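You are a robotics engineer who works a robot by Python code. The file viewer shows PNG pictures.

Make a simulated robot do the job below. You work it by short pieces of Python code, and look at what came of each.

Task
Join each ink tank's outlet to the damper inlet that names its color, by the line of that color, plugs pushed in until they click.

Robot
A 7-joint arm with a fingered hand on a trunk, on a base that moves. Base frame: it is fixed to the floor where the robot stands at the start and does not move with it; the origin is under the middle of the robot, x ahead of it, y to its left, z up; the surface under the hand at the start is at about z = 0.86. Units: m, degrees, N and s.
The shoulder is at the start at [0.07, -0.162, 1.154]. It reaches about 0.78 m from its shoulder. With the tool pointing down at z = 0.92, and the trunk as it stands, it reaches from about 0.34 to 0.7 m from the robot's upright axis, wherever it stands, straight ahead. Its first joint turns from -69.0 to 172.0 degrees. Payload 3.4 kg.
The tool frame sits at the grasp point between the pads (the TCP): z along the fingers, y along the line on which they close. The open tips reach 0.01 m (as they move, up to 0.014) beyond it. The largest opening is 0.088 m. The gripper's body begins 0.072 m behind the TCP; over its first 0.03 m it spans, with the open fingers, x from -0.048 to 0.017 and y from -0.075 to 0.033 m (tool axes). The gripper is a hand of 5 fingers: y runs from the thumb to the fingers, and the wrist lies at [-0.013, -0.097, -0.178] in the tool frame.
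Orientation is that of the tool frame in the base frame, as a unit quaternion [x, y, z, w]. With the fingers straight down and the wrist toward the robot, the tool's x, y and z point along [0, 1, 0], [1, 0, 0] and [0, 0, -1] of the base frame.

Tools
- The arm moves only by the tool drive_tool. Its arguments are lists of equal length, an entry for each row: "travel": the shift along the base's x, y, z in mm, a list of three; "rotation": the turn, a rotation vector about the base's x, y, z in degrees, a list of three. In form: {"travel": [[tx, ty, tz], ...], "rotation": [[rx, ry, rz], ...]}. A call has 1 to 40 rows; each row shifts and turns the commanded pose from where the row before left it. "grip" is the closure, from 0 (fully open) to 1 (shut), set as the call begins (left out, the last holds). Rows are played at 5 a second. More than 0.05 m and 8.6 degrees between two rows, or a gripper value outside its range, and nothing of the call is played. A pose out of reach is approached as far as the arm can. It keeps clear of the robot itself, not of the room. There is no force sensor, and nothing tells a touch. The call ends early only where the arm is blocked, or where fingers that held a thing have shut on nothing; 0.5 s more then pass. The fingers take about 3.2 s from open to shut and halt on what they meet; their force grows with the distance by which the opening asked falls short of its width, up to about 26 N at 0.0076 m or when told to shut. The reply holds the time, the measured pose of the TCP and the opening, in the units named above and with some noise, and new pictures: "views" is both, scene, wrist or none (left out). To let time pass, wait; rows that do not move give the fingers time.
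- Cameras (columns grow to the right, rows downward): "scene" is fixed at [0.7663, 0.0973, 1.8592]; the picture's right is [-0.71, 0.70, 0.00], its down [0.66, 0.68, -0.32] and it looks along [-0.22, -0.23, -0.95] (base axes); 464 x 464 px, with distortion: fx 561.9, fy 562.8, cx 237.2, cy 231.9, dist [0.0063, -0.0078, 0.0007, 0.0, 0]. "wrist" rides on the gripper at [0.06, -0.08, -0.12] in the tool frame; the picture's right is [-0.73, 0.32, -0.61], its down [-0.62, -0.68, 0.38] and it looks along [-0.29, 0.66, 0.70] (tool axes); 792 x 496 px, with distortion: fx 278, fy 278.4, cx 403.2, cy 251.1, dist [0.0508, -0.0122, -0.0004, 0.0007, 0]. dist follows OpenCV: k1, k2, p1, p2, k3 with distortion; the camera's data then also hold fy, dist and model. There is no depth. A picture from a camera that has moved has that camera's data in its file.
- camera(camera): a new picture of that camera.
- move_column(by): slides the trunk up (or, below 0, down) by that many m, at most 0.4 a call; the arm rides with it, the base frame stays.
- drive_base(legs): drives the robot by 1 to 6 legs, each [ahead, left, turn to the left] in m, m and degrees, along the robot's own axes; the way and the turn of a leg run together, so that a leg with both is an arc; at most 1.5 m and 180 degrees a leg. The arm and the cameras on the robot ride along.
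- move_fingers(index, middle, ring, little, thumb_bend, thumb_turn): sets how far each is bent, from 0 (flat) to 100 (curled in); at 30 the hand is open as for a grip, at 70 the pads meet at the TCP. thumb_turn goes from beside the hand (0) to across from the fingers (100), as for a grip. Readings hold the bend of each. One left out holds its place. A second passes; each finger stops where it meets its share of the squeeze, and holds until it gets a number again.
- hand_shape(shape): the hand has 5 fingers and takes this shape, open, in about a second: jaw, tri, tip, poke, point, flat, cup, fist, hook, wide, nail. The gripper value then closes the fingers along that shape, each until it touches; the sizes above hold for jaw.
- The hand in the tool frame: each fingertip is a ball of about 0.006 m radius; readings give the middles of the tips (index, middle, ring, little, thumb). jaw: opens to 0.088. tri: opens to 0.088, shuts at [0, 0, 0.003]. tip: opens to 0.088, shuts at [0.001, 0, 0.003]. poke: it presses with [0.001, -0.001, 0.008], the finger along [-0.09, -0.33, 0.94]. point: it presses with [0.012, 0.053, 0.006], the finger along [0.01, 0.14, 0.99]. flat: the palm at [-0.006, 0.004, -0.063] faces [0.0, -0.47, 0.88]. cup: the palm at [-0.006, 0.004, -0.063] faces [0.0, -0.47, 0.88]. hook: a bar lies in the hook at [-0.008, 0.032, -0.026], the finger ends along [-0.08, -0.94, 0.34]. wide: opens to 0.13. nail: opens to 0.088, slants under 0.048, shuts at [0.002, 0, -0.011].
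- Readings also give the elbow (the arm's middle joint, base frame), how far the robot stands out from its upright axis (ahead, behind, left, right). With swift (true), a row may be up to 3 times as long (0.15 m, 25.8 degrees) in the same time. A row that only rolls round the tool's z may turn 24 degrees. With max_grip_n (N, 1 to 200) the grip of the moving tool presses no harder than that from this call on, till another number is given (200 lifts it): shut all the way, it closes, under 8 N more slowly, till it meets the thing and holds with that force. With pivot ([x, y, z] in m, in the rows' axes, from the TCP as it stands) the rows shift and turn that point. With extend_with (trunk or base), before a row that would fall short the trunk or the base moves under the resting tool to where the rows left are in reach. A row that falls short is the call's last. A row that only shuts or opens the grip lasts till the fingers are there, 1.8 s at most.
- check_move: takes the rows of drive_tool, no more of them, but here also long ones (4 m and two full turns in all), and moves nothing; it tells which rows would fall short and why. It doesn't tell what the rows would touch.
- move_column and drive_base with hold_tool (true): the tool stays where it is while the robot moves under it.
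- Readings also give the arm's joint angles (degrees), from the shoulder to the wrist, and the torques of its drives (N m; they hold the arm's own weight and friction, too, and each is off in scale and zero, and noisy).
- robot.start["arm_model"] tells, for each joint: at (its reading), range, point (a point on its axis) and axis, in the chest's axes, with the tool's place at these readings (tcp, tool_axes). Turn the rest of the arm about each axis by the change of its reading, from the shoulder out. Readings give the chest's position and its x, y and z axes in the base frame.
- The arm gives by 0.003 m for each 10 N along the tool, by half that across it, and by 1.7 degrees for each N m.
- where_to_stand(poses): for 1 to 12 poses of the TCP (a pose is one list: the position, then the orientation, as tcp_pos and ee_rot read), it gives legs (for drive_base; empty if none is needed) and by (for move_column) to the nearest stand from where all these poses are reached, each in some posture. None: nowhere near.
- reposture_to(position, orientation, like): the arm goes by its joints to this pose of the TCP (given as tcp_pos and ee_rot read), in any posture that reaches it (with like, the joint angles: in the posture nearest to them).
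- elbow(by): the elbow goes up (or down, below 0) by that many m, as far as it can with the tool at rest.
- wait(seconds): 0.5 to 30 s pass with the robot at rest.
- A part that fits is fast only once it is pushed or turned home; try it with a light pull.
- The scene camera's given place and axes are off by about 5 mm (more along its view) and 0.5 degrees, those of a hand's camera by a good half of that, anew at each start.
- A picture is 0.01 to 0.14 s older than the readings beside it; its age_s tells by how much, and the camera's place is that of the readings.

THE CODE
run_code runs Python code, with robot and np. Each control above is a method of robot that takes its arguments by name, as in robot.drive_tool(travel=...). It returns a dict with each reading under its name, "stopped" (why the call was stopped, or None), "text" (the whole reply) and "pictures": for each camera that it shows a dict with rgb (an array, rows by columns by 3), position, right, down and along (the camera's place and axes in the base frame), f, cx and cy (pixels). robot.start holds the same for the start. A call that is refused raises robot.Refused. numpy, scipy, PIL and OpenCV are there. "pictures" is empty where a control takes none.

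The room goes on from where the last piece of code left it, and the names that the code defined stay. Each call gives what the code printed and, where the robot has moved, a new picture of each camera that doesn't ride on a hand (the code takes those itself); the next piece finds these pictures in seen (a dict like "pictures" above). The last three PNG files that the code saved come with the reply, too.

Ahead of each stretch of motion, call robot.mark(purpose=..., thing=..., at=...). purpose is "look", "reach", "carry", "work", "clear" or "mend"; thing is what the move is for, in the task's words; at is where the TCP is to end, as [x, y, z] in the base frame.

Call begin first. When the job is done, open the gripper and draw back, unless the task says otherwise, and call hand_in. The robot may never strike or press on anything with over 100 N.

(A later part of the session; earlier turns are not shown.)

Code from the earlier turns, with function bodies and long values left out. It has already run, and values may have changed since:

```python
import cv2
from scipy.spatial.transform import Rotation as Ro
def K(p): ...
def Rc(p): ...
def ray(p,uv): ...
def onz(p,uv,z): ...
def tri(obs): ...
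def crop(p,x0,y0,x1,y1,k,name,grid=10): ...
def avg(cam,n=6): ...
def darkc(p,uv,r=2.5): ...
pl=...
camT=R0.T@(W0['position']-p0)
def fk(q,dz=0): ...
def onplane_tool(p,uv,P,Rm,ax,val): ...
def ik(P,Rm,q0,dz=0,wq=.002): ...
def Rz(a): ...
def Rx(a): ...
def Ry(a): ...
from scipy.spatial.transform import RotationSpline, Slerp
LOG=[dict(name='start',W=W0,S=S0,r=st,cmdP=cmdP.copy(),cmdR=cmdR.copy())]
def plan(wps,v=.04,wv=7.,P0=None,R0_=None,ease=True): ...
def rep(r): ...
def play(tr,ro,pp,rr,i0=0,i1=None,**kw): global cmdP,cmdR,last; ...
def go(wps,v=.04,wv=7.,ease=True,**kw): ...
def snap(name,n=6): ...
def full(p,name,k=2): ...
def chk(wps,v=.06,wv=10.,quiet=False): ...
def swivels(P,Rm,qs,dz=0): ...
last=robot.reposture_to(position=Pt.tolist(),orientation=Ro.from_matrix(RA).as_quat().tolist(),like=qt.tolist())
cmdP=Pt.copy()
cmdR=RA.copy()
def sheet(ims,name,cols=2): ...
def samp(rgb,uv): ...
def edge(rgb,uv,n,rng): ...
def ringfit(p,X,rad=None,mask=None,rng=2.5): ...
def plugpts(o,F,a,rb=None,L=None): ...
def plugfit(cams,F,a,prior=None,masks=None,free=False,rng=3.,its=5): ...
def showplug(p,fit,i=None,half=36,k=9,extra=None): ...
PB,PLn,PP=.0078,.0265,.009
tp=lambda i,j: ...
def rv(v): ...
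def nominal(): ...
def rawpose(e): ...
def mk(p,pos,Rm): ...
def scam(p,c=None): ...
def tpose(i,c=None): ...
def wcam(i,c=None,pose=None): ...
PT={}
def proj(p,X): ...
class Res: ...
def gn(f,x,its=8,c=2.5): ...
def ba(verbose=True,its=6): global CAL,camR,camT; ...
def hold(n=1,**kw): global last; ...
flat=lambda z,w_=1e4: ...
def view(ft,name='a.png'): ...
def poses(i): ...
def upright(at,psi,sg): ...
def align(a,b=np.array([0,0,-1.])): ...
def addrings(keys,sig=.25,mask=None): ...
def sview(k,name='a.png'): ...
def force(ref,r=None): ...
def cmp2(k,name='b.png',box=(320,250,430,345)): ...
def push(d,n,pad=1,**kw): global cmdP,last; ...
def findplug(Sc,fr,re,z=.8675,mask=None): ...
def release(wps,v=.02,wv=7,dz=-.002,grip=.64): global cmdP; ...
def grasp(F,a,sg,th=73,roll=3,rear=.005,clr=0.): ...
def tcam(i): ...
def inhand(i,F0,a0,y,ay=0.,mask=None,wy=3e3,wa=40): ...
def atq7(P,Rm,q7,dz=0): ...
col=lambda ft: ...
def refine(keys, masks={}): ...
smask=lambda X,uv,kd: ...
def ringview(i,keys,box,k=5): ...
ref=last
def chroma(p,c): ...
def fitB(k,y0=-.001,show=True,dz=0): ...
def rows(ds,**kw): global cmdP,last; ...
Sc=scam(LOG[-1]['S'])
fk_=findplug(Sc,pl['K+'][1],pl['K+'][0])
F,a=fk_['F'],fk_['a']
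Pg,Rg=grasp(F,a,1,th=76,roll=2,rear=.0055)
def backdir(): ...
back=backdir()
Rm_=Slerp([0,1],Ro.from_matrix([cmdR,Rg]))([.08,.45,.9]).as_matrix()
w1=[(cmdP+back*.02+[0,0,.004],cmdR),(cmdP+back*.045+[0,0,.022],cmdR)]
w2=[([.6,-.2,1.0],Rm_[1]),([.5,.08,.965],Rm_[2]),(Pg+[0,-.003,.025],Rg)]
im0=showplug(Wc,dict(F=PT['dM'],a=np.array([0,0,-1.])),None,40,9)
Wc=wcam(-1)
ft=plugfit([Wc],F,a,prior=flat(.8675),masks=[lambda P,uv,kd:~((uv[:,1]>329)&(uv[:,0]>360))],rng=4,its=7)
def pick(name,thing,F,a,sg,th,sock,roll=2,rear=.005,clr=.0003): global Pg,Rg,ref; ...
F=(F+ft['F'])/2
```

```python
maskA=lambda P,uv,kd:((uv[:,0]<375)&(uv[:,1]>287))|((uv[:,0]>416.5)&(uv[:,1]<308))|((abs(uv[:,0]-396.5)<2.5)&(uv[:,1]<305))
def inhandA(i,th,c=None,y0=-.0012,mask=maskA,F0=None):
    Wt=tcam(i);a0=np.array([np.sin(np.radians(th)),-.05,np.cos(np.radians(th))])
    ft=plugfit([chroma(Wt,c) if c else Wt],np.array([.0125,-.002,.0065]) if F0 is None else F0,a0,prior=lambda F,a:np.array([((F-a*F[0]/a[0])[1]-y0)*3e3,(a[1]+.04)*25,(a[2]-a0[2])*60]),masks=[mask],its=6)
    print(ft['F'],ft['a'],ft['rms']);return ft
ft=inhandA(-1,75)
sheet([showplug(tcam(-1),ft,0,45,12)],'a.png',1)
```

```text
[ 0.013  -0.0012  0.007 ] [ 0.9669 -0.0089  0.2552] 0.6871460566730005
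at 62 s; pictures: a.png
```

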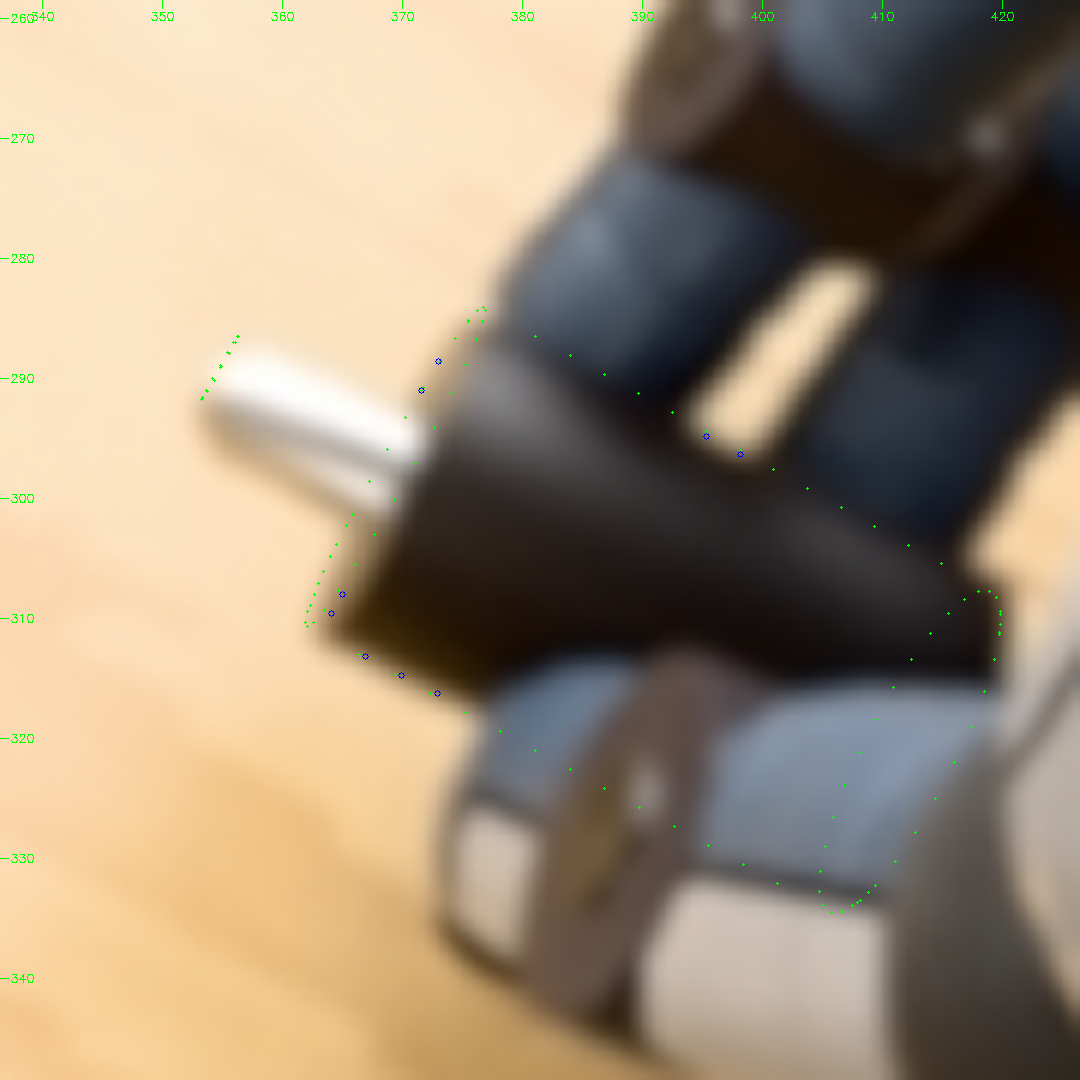

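```python
def manualA(i,pin,front,sil,th,y0=-.0012):
    Wt=tcam(i);c=np.cos(np.radians(th))
    def un(x):
        a=np.array([np.sqrt(1-(x[3]/100)**2-(x[4]/100)**2),x[3]/100,x[4]/100]);return x[:3]/1000,a
    def f(x):
        F,a=un(x);r=[(proj(Wt,F+a*.007)[0]-pin)/.5,(proj(Wt,F)[0]-front)/.5]
        X,_,kd=plugpts(Wt['position'],F,a);uv=proj(Wt,X[:26]);up=uv[:13] if uv[0,1]<uv[13,1] else uv[13:];pf=np.polyfit(up[:,0],up[:,1],1)
        r.append([(np.polyval(pf,u)-v)/.5 for u,v in sil]);r.append([((F-a*F[0]/a[0])[1]-y0)/.0003,(a[1]+.04)/.04,(a[2]-c)/.03]);return np.concatenate(r)
    s_=gn(f,np.array([13,-2,7,-5,27.]),5);F,a=un(s_.x);print('in hand',F,a,s_.fun.round(1));return F,a
Ft,at=manualA(-1,(357.3,292.6),(369.3,298.3),[(396.8,295.7),(417.5,306)],75)
def carryA(sock,psi,via,h=.016,cap=74.5,v=.035):
    a_=at.copy()
    if np.degrees(np.arctan2(a_[0],a_[2]))>cap: a_[2]=a_[0]/np.tan(np.radians(cap));a_/=np.linalg.norm(a_)
    Ri=upright(a_,psi,1);Ph=PT[sock]+[0,0,h+PP]-Ri@(Ft+at*PP)-[0,0,PP]-np.array([.001,.0003,.0007])
    print('lens z at bottom',(Ph+Ri@camT)[2]-h-.013)
    Rmid=Slerp([0,1],Ro.from_matrix([cmdR,Ri]))([t for p,t in via]).as_matrix()
    wps=[(p,r) for (p,t),r in zip(via,Rmid)]+[(Ph,Ri)]
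    r=chk(wps+[(Ph-[0,0,h+.024],Ri)])
    return wps if 'every row is in reach' in r['text'] else None
wps=carryA('tK',80,[([.52,.14,.945],.2),([.65,.085,.975],.85)])
if wps:
    go(wps,v=.035,wv=8);print(last['fingertips']);e=snap('K+ hover2');refine(['tK']);sview('tK');full(e['W'],'w.png');poses(-1)
```

```text
in hand [ 0.0128 -0.0019  0.0071] [ 0.9636 -0.0507  0.2625] [ 0.3 -0.  -0.4  0.2 -0.3  0.2 -0.  -0.3  0.1]
lens z at bottom 0.8854245247104842
12 every row is in reach
t 66.0 stopped None tcp [0.6908 0.0701 0.9432] err mm [-1.  -0.7 -0.4] rot err [ 0.26 -0.09  0.15] gap 0.0103
  q [86.3, 10.3, -117.5, 73.7, -17.0, -36.9, 45.4] tau [15.38, -1.08, 3.63, -1.37, -0.54, -0.4, 0.06] chest [0.0017, -0.0017, 1.1523]
[[0.0085, 0.0106, 0.0024], [-0.0078, 0.0112, 0.0032], [-0.0208, -0.0033, -0.0548], [-0.0315, -0.0046, -0.0593], [-0.0007, -0.0121, 0.0026]]
tK [-0.47 -0.05] 10.85 0.2 40
frame [-0.02  0.08  0.21  0.   -0.    0.  ]
apex-socket mm [-2.1 -0.8 14.6] axis [-0.004  0.005 -1.   ] tool-cmd [-1.1 -0.6 -0.6]
K+ hover2 read-cmd [-1.  -0.7 -0.4] cam-cmd [-1.2 -0.6 -1.3] fk-cmd [-1.2  0.7  0.2] rot [ 0.26 -0.09  0.15] [ 0.22 -0.02  0.17] [ 0.1  -0.02  0.06]
at 67 s; pictures: scene, a.png, w.png
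```

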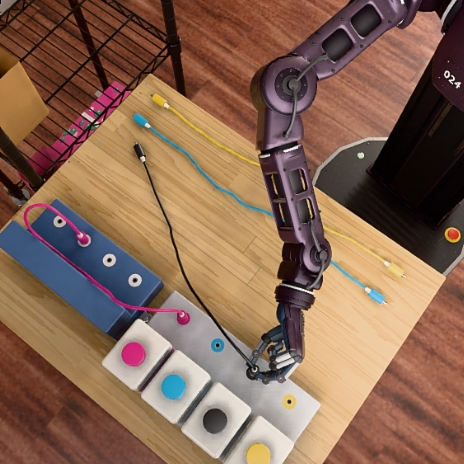

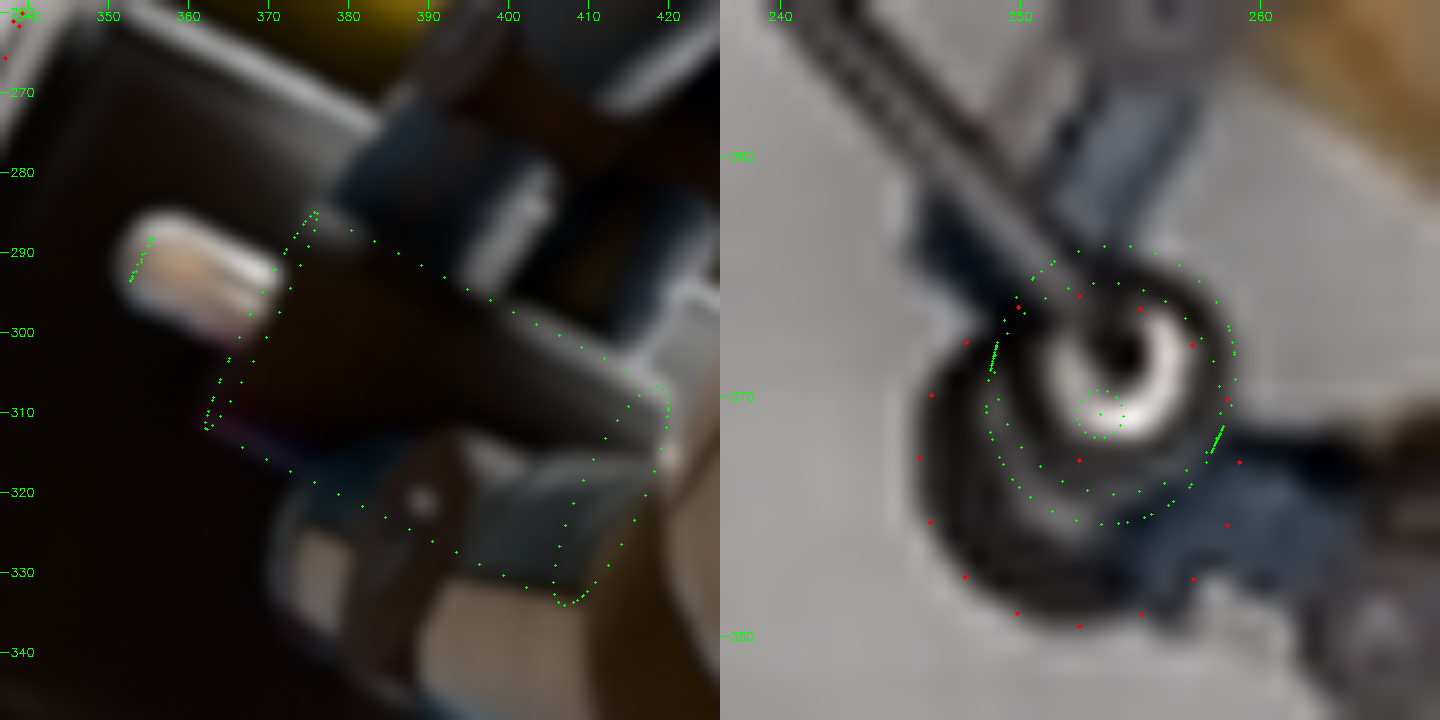

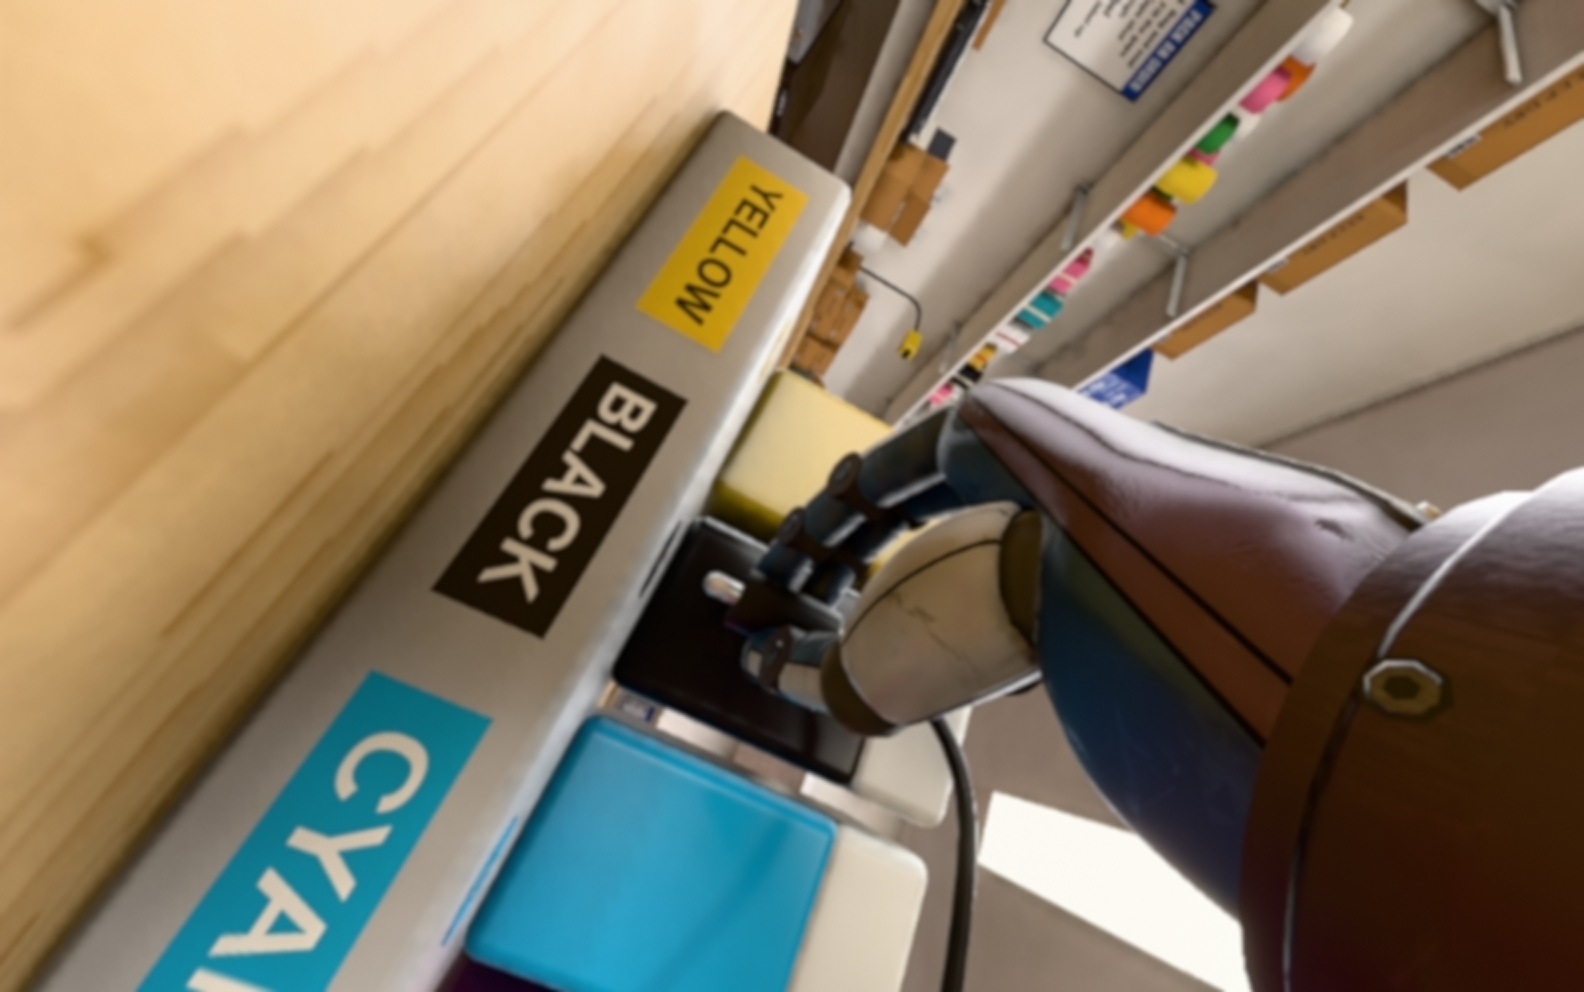

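```python
Ft,at=manualA(-1,(357.2,291.7),(369,297.6),[(396.8,295.5),(417.5,305.5)],75)
def ringends(k,i=-1):
    # lateral offset of a ring seen edge-on, from its profile along the long axis
    Wc=wcam(i);d=PT[k]-Wc['position'];l=np.cross([0,0,1.],d);l/=np.linalg.norm(l);t=np.linspace(-.02,.02,161);hs=np.linspace(.016,-.004,81)
    G=np.array([proj(Wc,PT[k]+np.outer(-t,l)+[0,0,h]) for h in hs]);im=cv2.resize(np.clip(samp(Wc['rgb'],G),0,255).astype(np.uint8),None,fx=8,fy=8,interpolation=cv2.INTER_CUBIC)
    for mm in(-11.1,-2.5,0,2.5,11.1):
        X=int((mm*4+80.5)*8);[cv2.circle(im,(X,y),1,(0,255,0),-1) for y in range(0,im.shape[0],16)]
    [cv2.circle(im,(x,int(64.5*8)),1,(0,255,0),-1) for x in range(0,im.shape[1],32)];print('left dir',l);return im
im0=ringends('tK')
go([(cmdP+[.002,.0003,-.007],cmdR),(cmdP+[.0021,.0003,-.012],cmdR)],v=.007)
e=snap('K+ near');sview('tK');poses(-1);sheet([im0,ringends('tK')],'b.png',1)
```

```text
in hand [ 0.0132 -0.0018  0.0068] [ 0.964  -0.0452  0.2619] [ 0.1  0.2 -0.2  0.1 -0.8  0.5  0.  -0.1  0.1]
left dir [-0.3317  0.9434  0.    ]
t 67.6 stopped None tcp [0.6942 0.0712 0.931 ] err mm [ 0.3  0.1 -0.6] rot err [0.1  0.08 0.02] gap 0.0099
  q [84.2, 9.6, -116.9, 71.0, -19.3, -35.9, 46.2] tau [15.27, -0.94, 3.46, -1.31, -0.51, -0.48, 0.03] chest [0.0018, -0.0017, 1.1523]
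apex-socket mm [ 1.2 -0.2  2.4] axis [-0.005  0.009 -1.   ] tool-cmd [ 0.5 -0.4 -0.6]
K+ near read-cmd [ 0.3  0.1 -0.6] cam-cmd [ 0.7 -1.  -0.6] fk-cmd [-0.1  0.8  0.2] rot [0.1  0.08 0.02] [ 0.18 -0.02  0.11] [-0.04 -0.1   0.09]
left dir [-0.3357  0.942   0.    ]
at 68 s; pictures: scene, a.png, b.png
```

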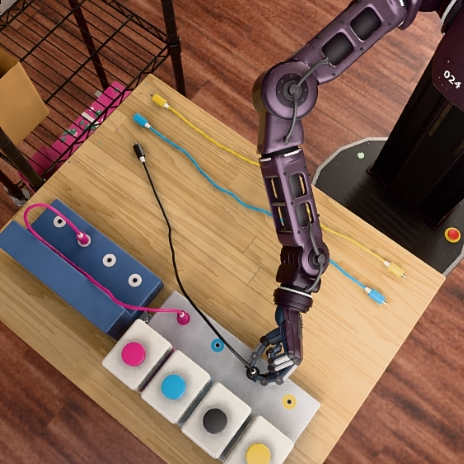

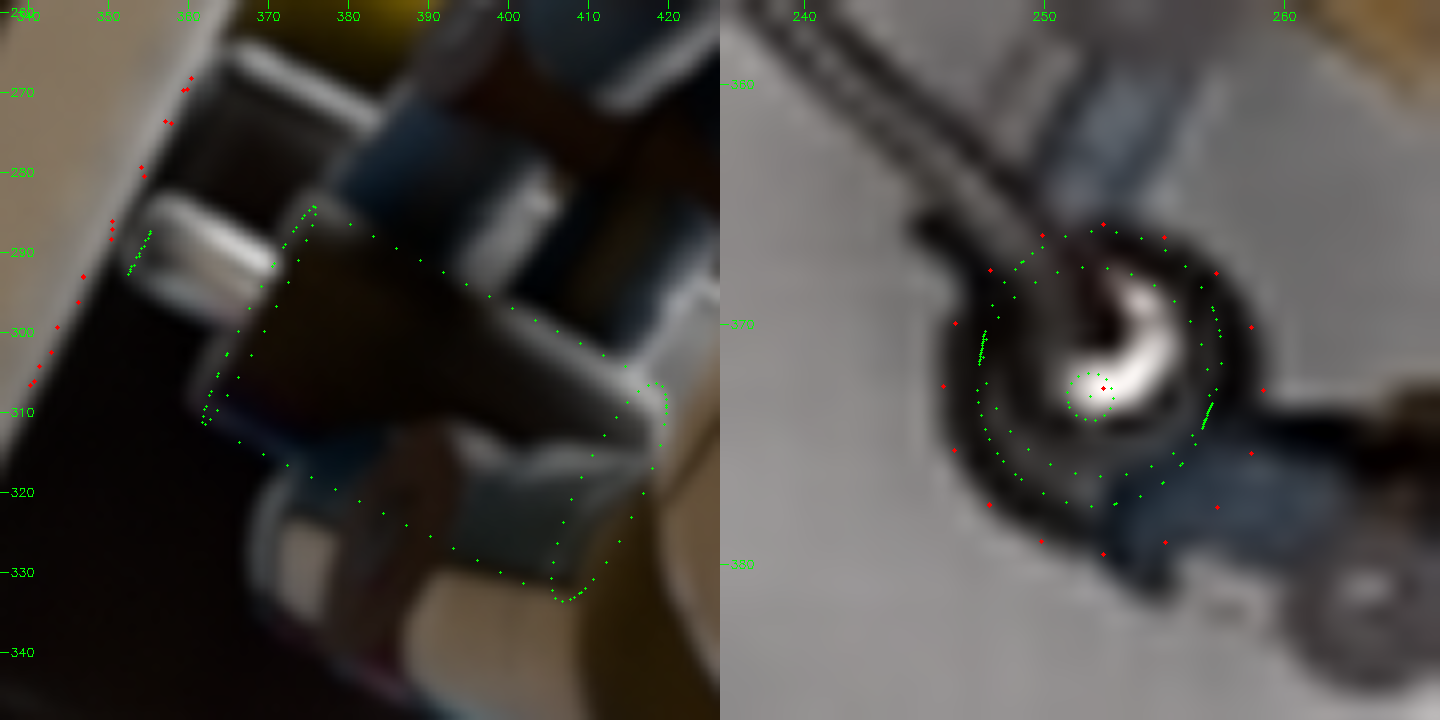

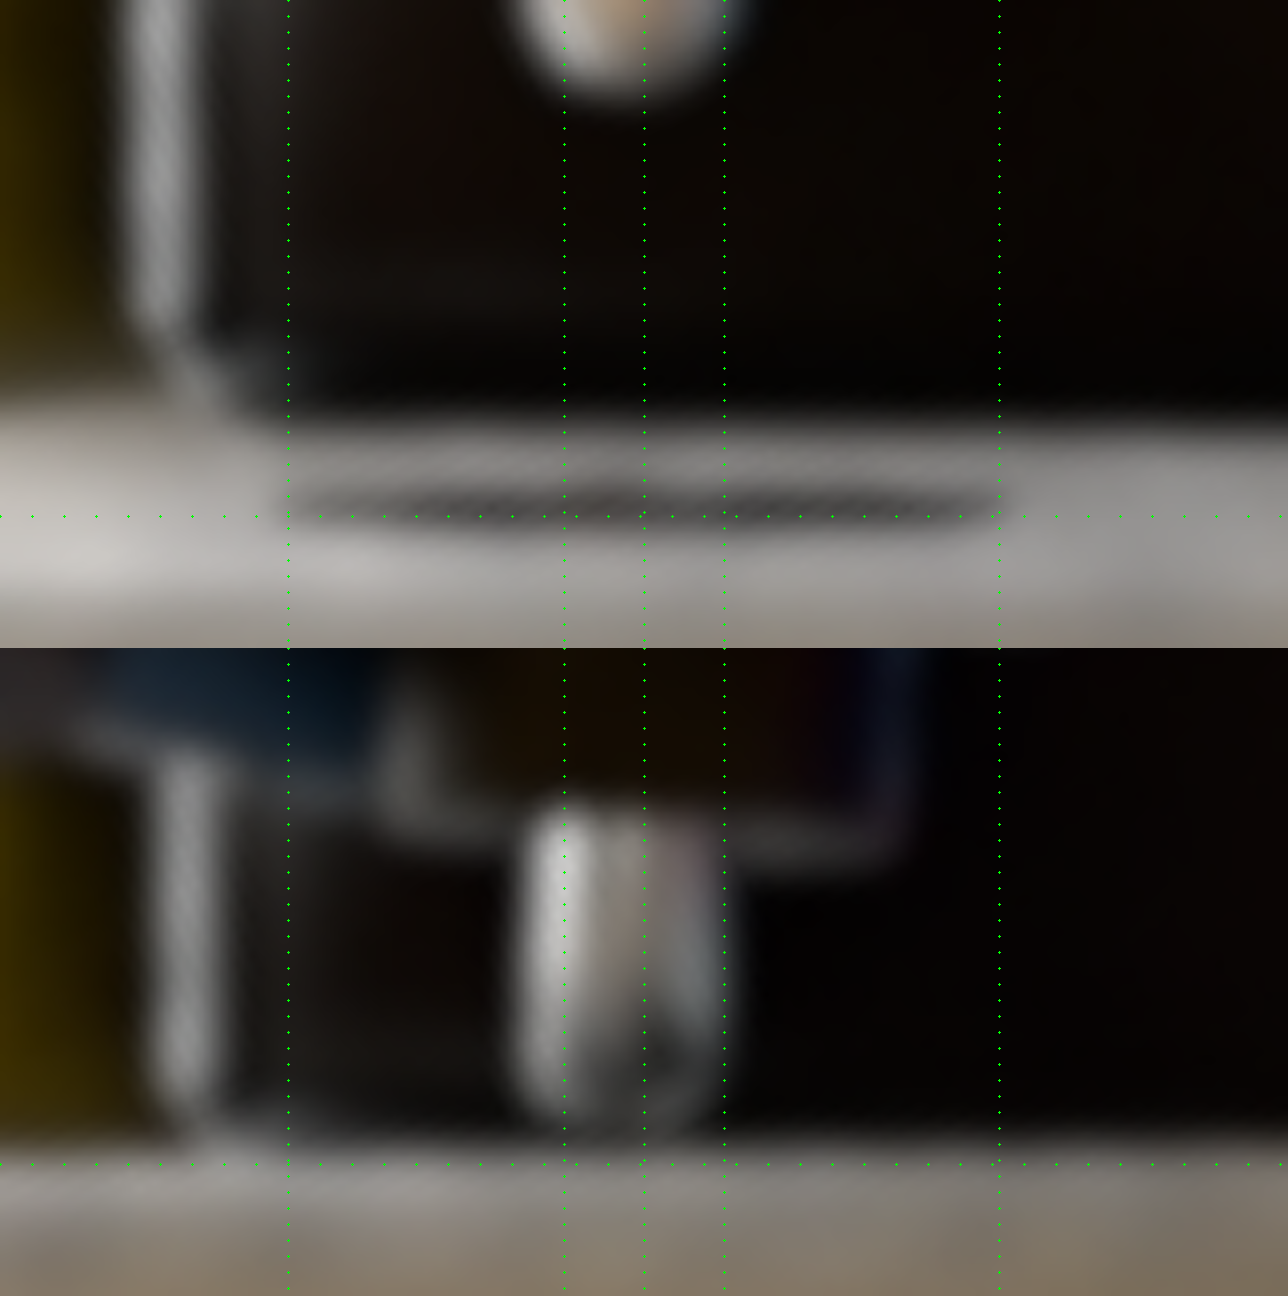

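```python
ref=last;near=cmdP.copy()
robot.mark(purpose='work',thing='black line plug into the black tank outlet',at=(cmdP+[0,0,-.013]).tolist())
rows([[0,-.8,-1],[0,0,-2.2],[.2,-.4,-2.2],[.3,-.6,-2.2]])
e=snap('K+ in1');sview('tK');poses(-1);sheet([ringends('tK',-2),ringends('tK')],'b.png',1)
```

```text
t 68.8 stopped None tcp [0.6955 0.0698 0.9267] err mm [1.1 0.5 2.7] rot err [ 0.17 -0.08  0.08] gap 0.0099
  q [83.1, 9.6, -116.4, 70.0, -20.7, -35.3, 46.8] tau [13.64, 0.41, 3.02, -2.0, 0.01, -0.19, 0.09] chest [0.0011, -0.0007, 1.1533]
force on hand [-5.  -0.9  4.4]
   [[0.0073, 0.0093, 0.0039], [-0.0078, 0.0112, 0.0032], [-0.0005, -0.0115, 0.0026]] [0.3757, -0.1889, 1.0994]
apex-socket mm [ 2.1 -1.2 -2.3] axis [-0.003  0.011 -1.   ] tool-cmd [0.9 0.3 2.3]
K+ in1 read-cmd [1.1 0.5 2.7] cam-cmd [0.6 0.1 2. ] fk-cmd [-0.3  2.7  3.2] rot [ 0.17 -0.08  0.08] [ 0.3  -0.09  0.21] [ 0.11 -0.03  0.2 ]
left dir [-0.3357  0.942   0.    ]
left dir [-0.3448  0.9387  0.    ]
at 69 s; pictures: scene, a.png, b.png
```

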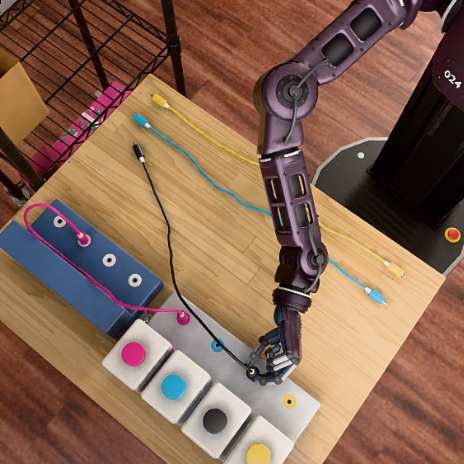

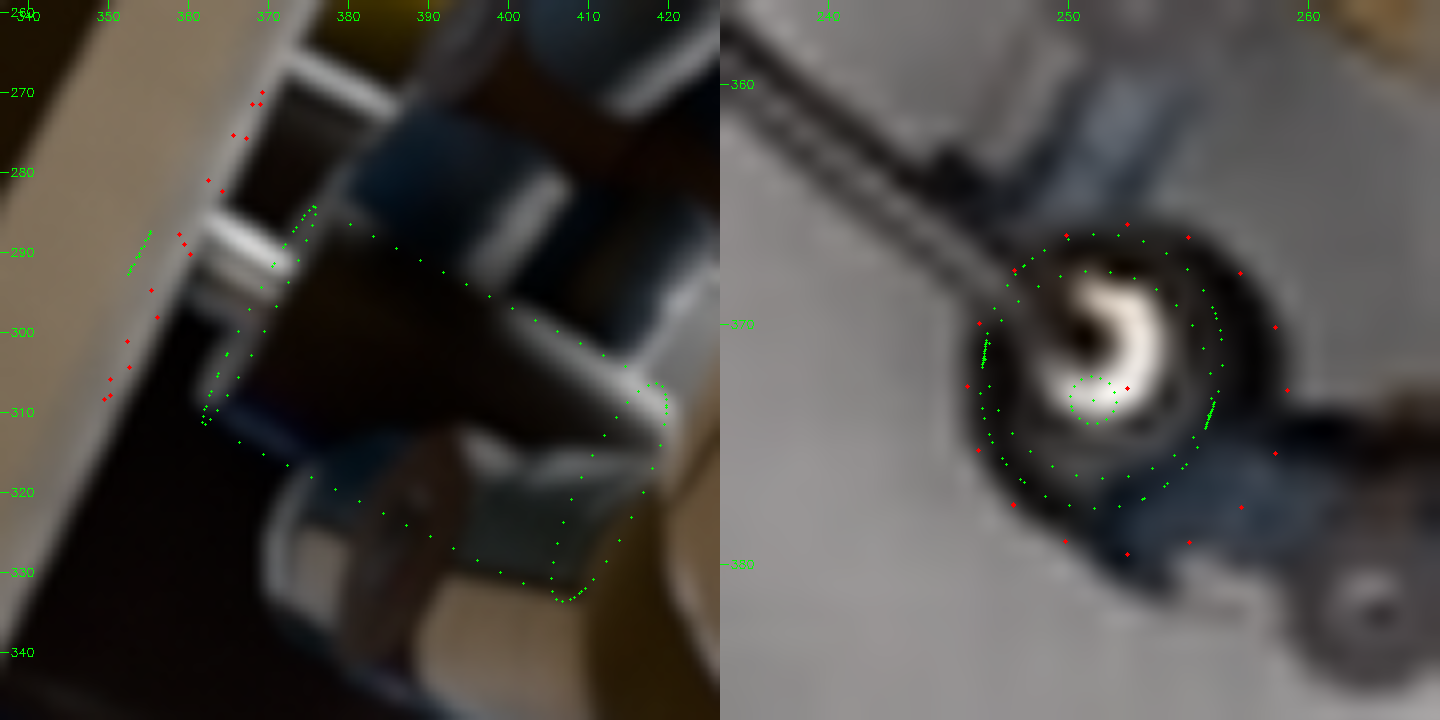

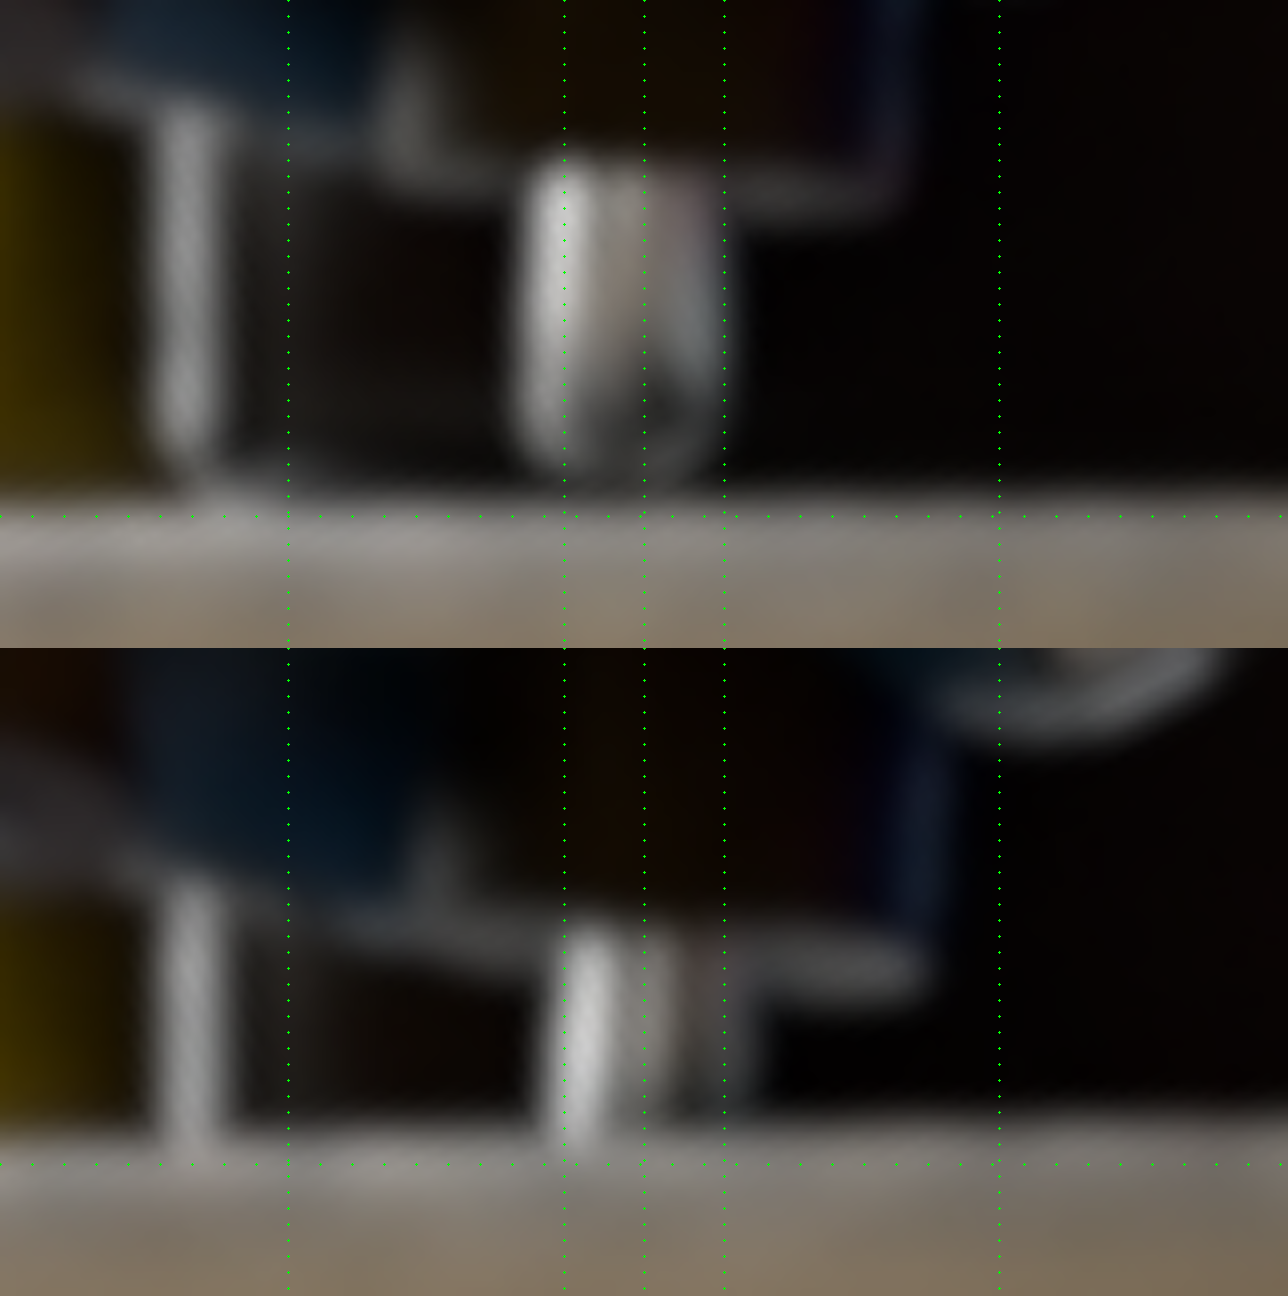

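```python
rows([[-1.,.9,-1],[-.3,.2,-2],[0,-.2,-2.5],[.1,-.3,-2.5],[.1,-.3,-2.5],[.2,-.5,-2.5],[.2,-.5,-2.5],[0,0,0]],max_grip_n=23)
e=snap('K+ in2');sview('tK');poses(-1);cmp2('tK')
```

```text
t 70.7 stopped None tcp [0.6895 0.0697 0.9161] err mm [-4.2  1.1  7.6] rot err [ 0.24 -0.41  0.14] gap 0.0088
  q [80.9, 9.5, -115.6, 69.0, -23.4, -35.7, 47.4] tau [9.47, 1.39, 1.0, -2.04, 1.23, 0.36, 0.22] chest [-0.0005, -0.0, 1.1528]
force on hand [-7.1  0.  12.1]
   [[0.006, 0.0099, 0.0038], [-0.0083, 0.0119, 0.0034], [-0.002, -0.0109, 0.0024]] [0.3724, -0.1823, 1.0946]
apex-socket mm [ -3.2  -1.5 -12.8] axis [ 0.002  0.011 -1.   ] tool-cmd [-3.8  0.7  7.3]
K+ in2 read-cmd [-4.2  1.1  7.6] cam-cmd [-3.5  0.3  7.1] fk-cmd [-3.   3.7  7.4] rot [ 0.24 -0.41  0.14] [ 0.27 -0.34  0.12] [ 0.15 -0.52  0.14]
at 71 s; pictures: scene, a.png, b.png
```

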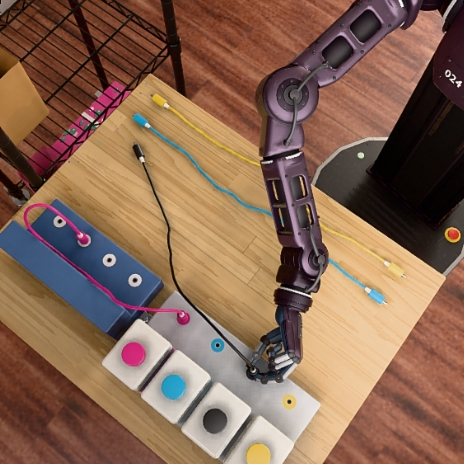

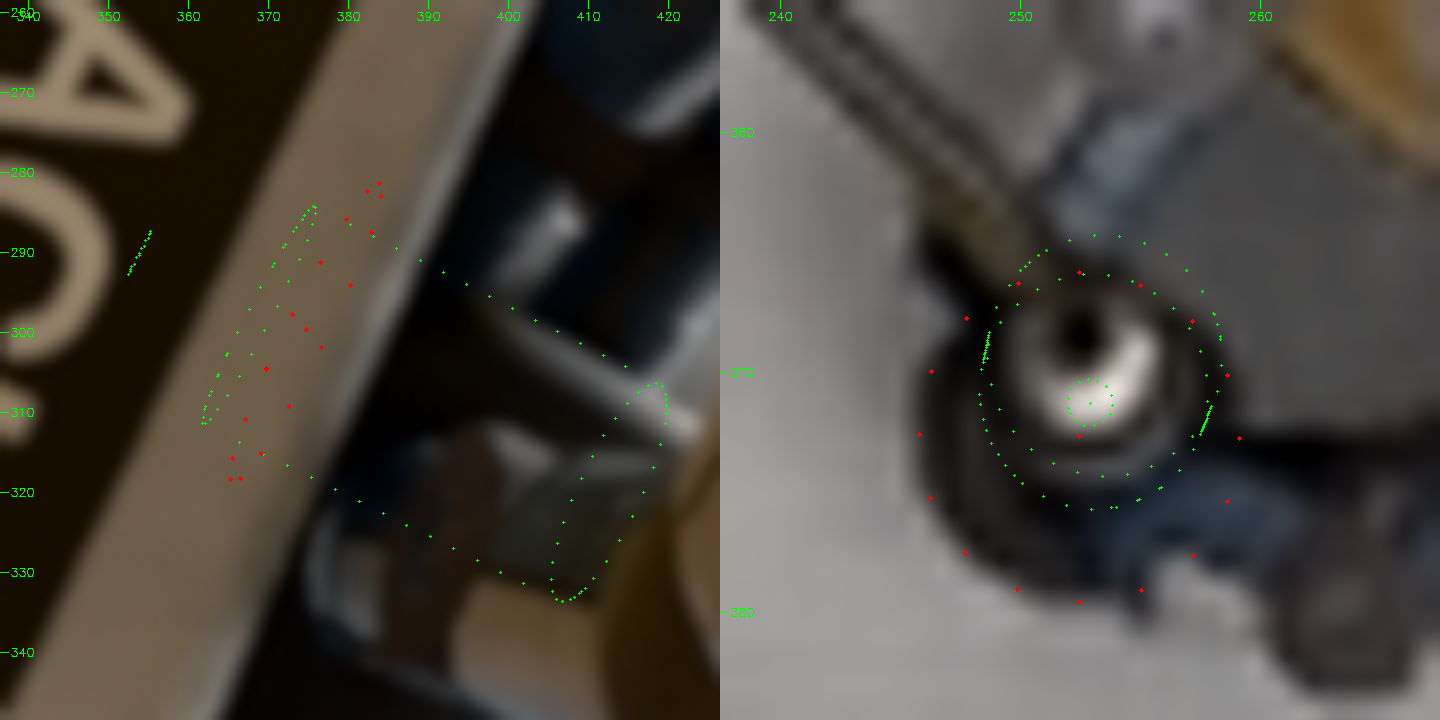

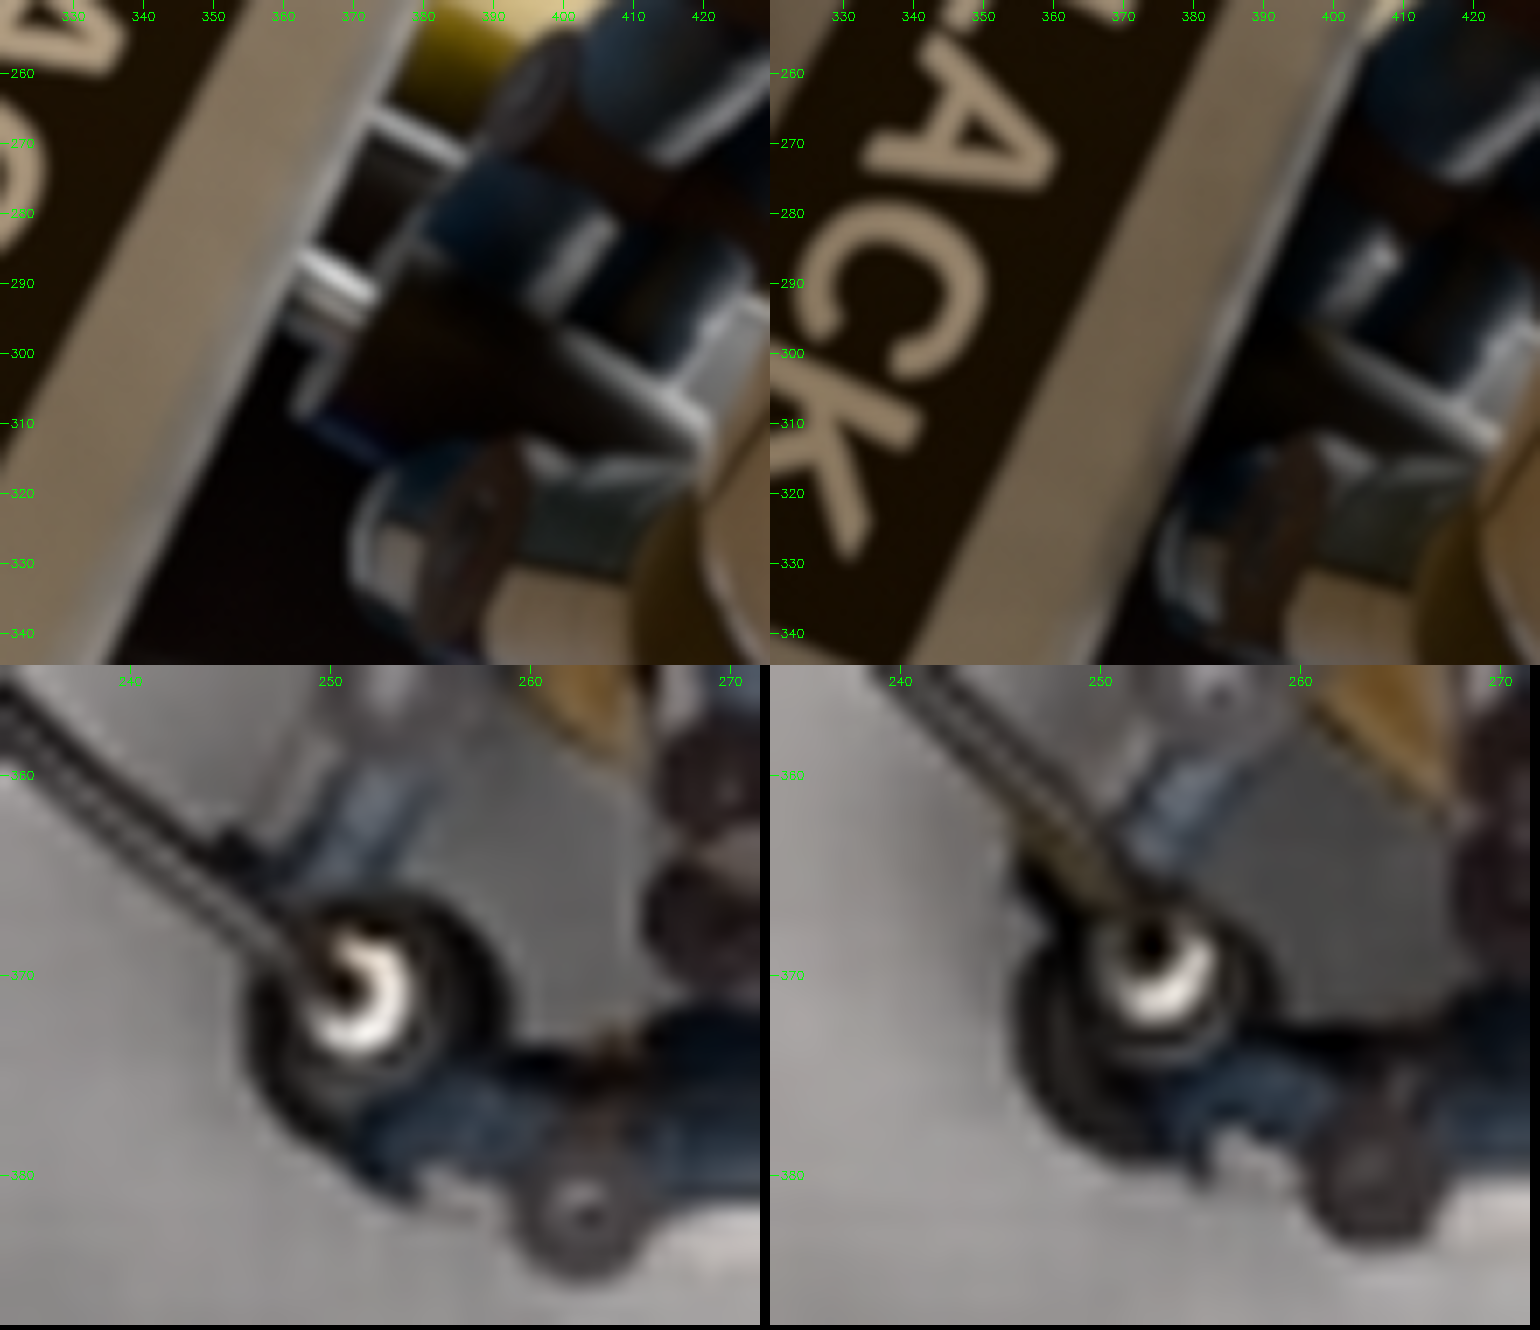

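```python
rows([[1.2,.7,-1],[1.0,.4,-2.2],[0,0,0]])
e=snap('K+ in3');sview('tK');poses(-1);cmp2('tK')
```

```text
t 71.9 stopped None tcp [0.6904 0.0696 0.9144] err mm [-5.5 -0.1  9.1] rot err [ 0.23 -0.5   0.14] gap 0.0087
  q [80.5, 9.1, -115.4, 67.8, -23.9, -35.1, 47.6] tau [6.79, 1.32, 0.7, -2.25, 1.46, 0.83, 0.34] chest [-0.002, -0.0013, 1.1524]
force on hand [-11.6  -2.4  16.5]
   [[0.0048, 0.0098, 0.0024], [-0.0104, 0.0096, 0.0028], [-0.001, -0.0119, 0.0021]] [0.3762, -0.1858, 1.0912]
apex-socket mm [ -1.9  -1.2 -14.1] axis [ 0.005  0.011 -1.   ] tool-cmd [-4.8 -0.1  9.2]
K+ in3 read-cmd [-5.5 -0.1  9.1] cam-cmd [-4.2 -0.1  9.3] fk-cmd [-3.8  1.8  9.9] rot [ 0.23 -0.5   0.14] [ 0.34 -0.54  0.14] [ 0.04 -0.71  0.14]
at 72 s; pictures: scene, a.png, b.png
```

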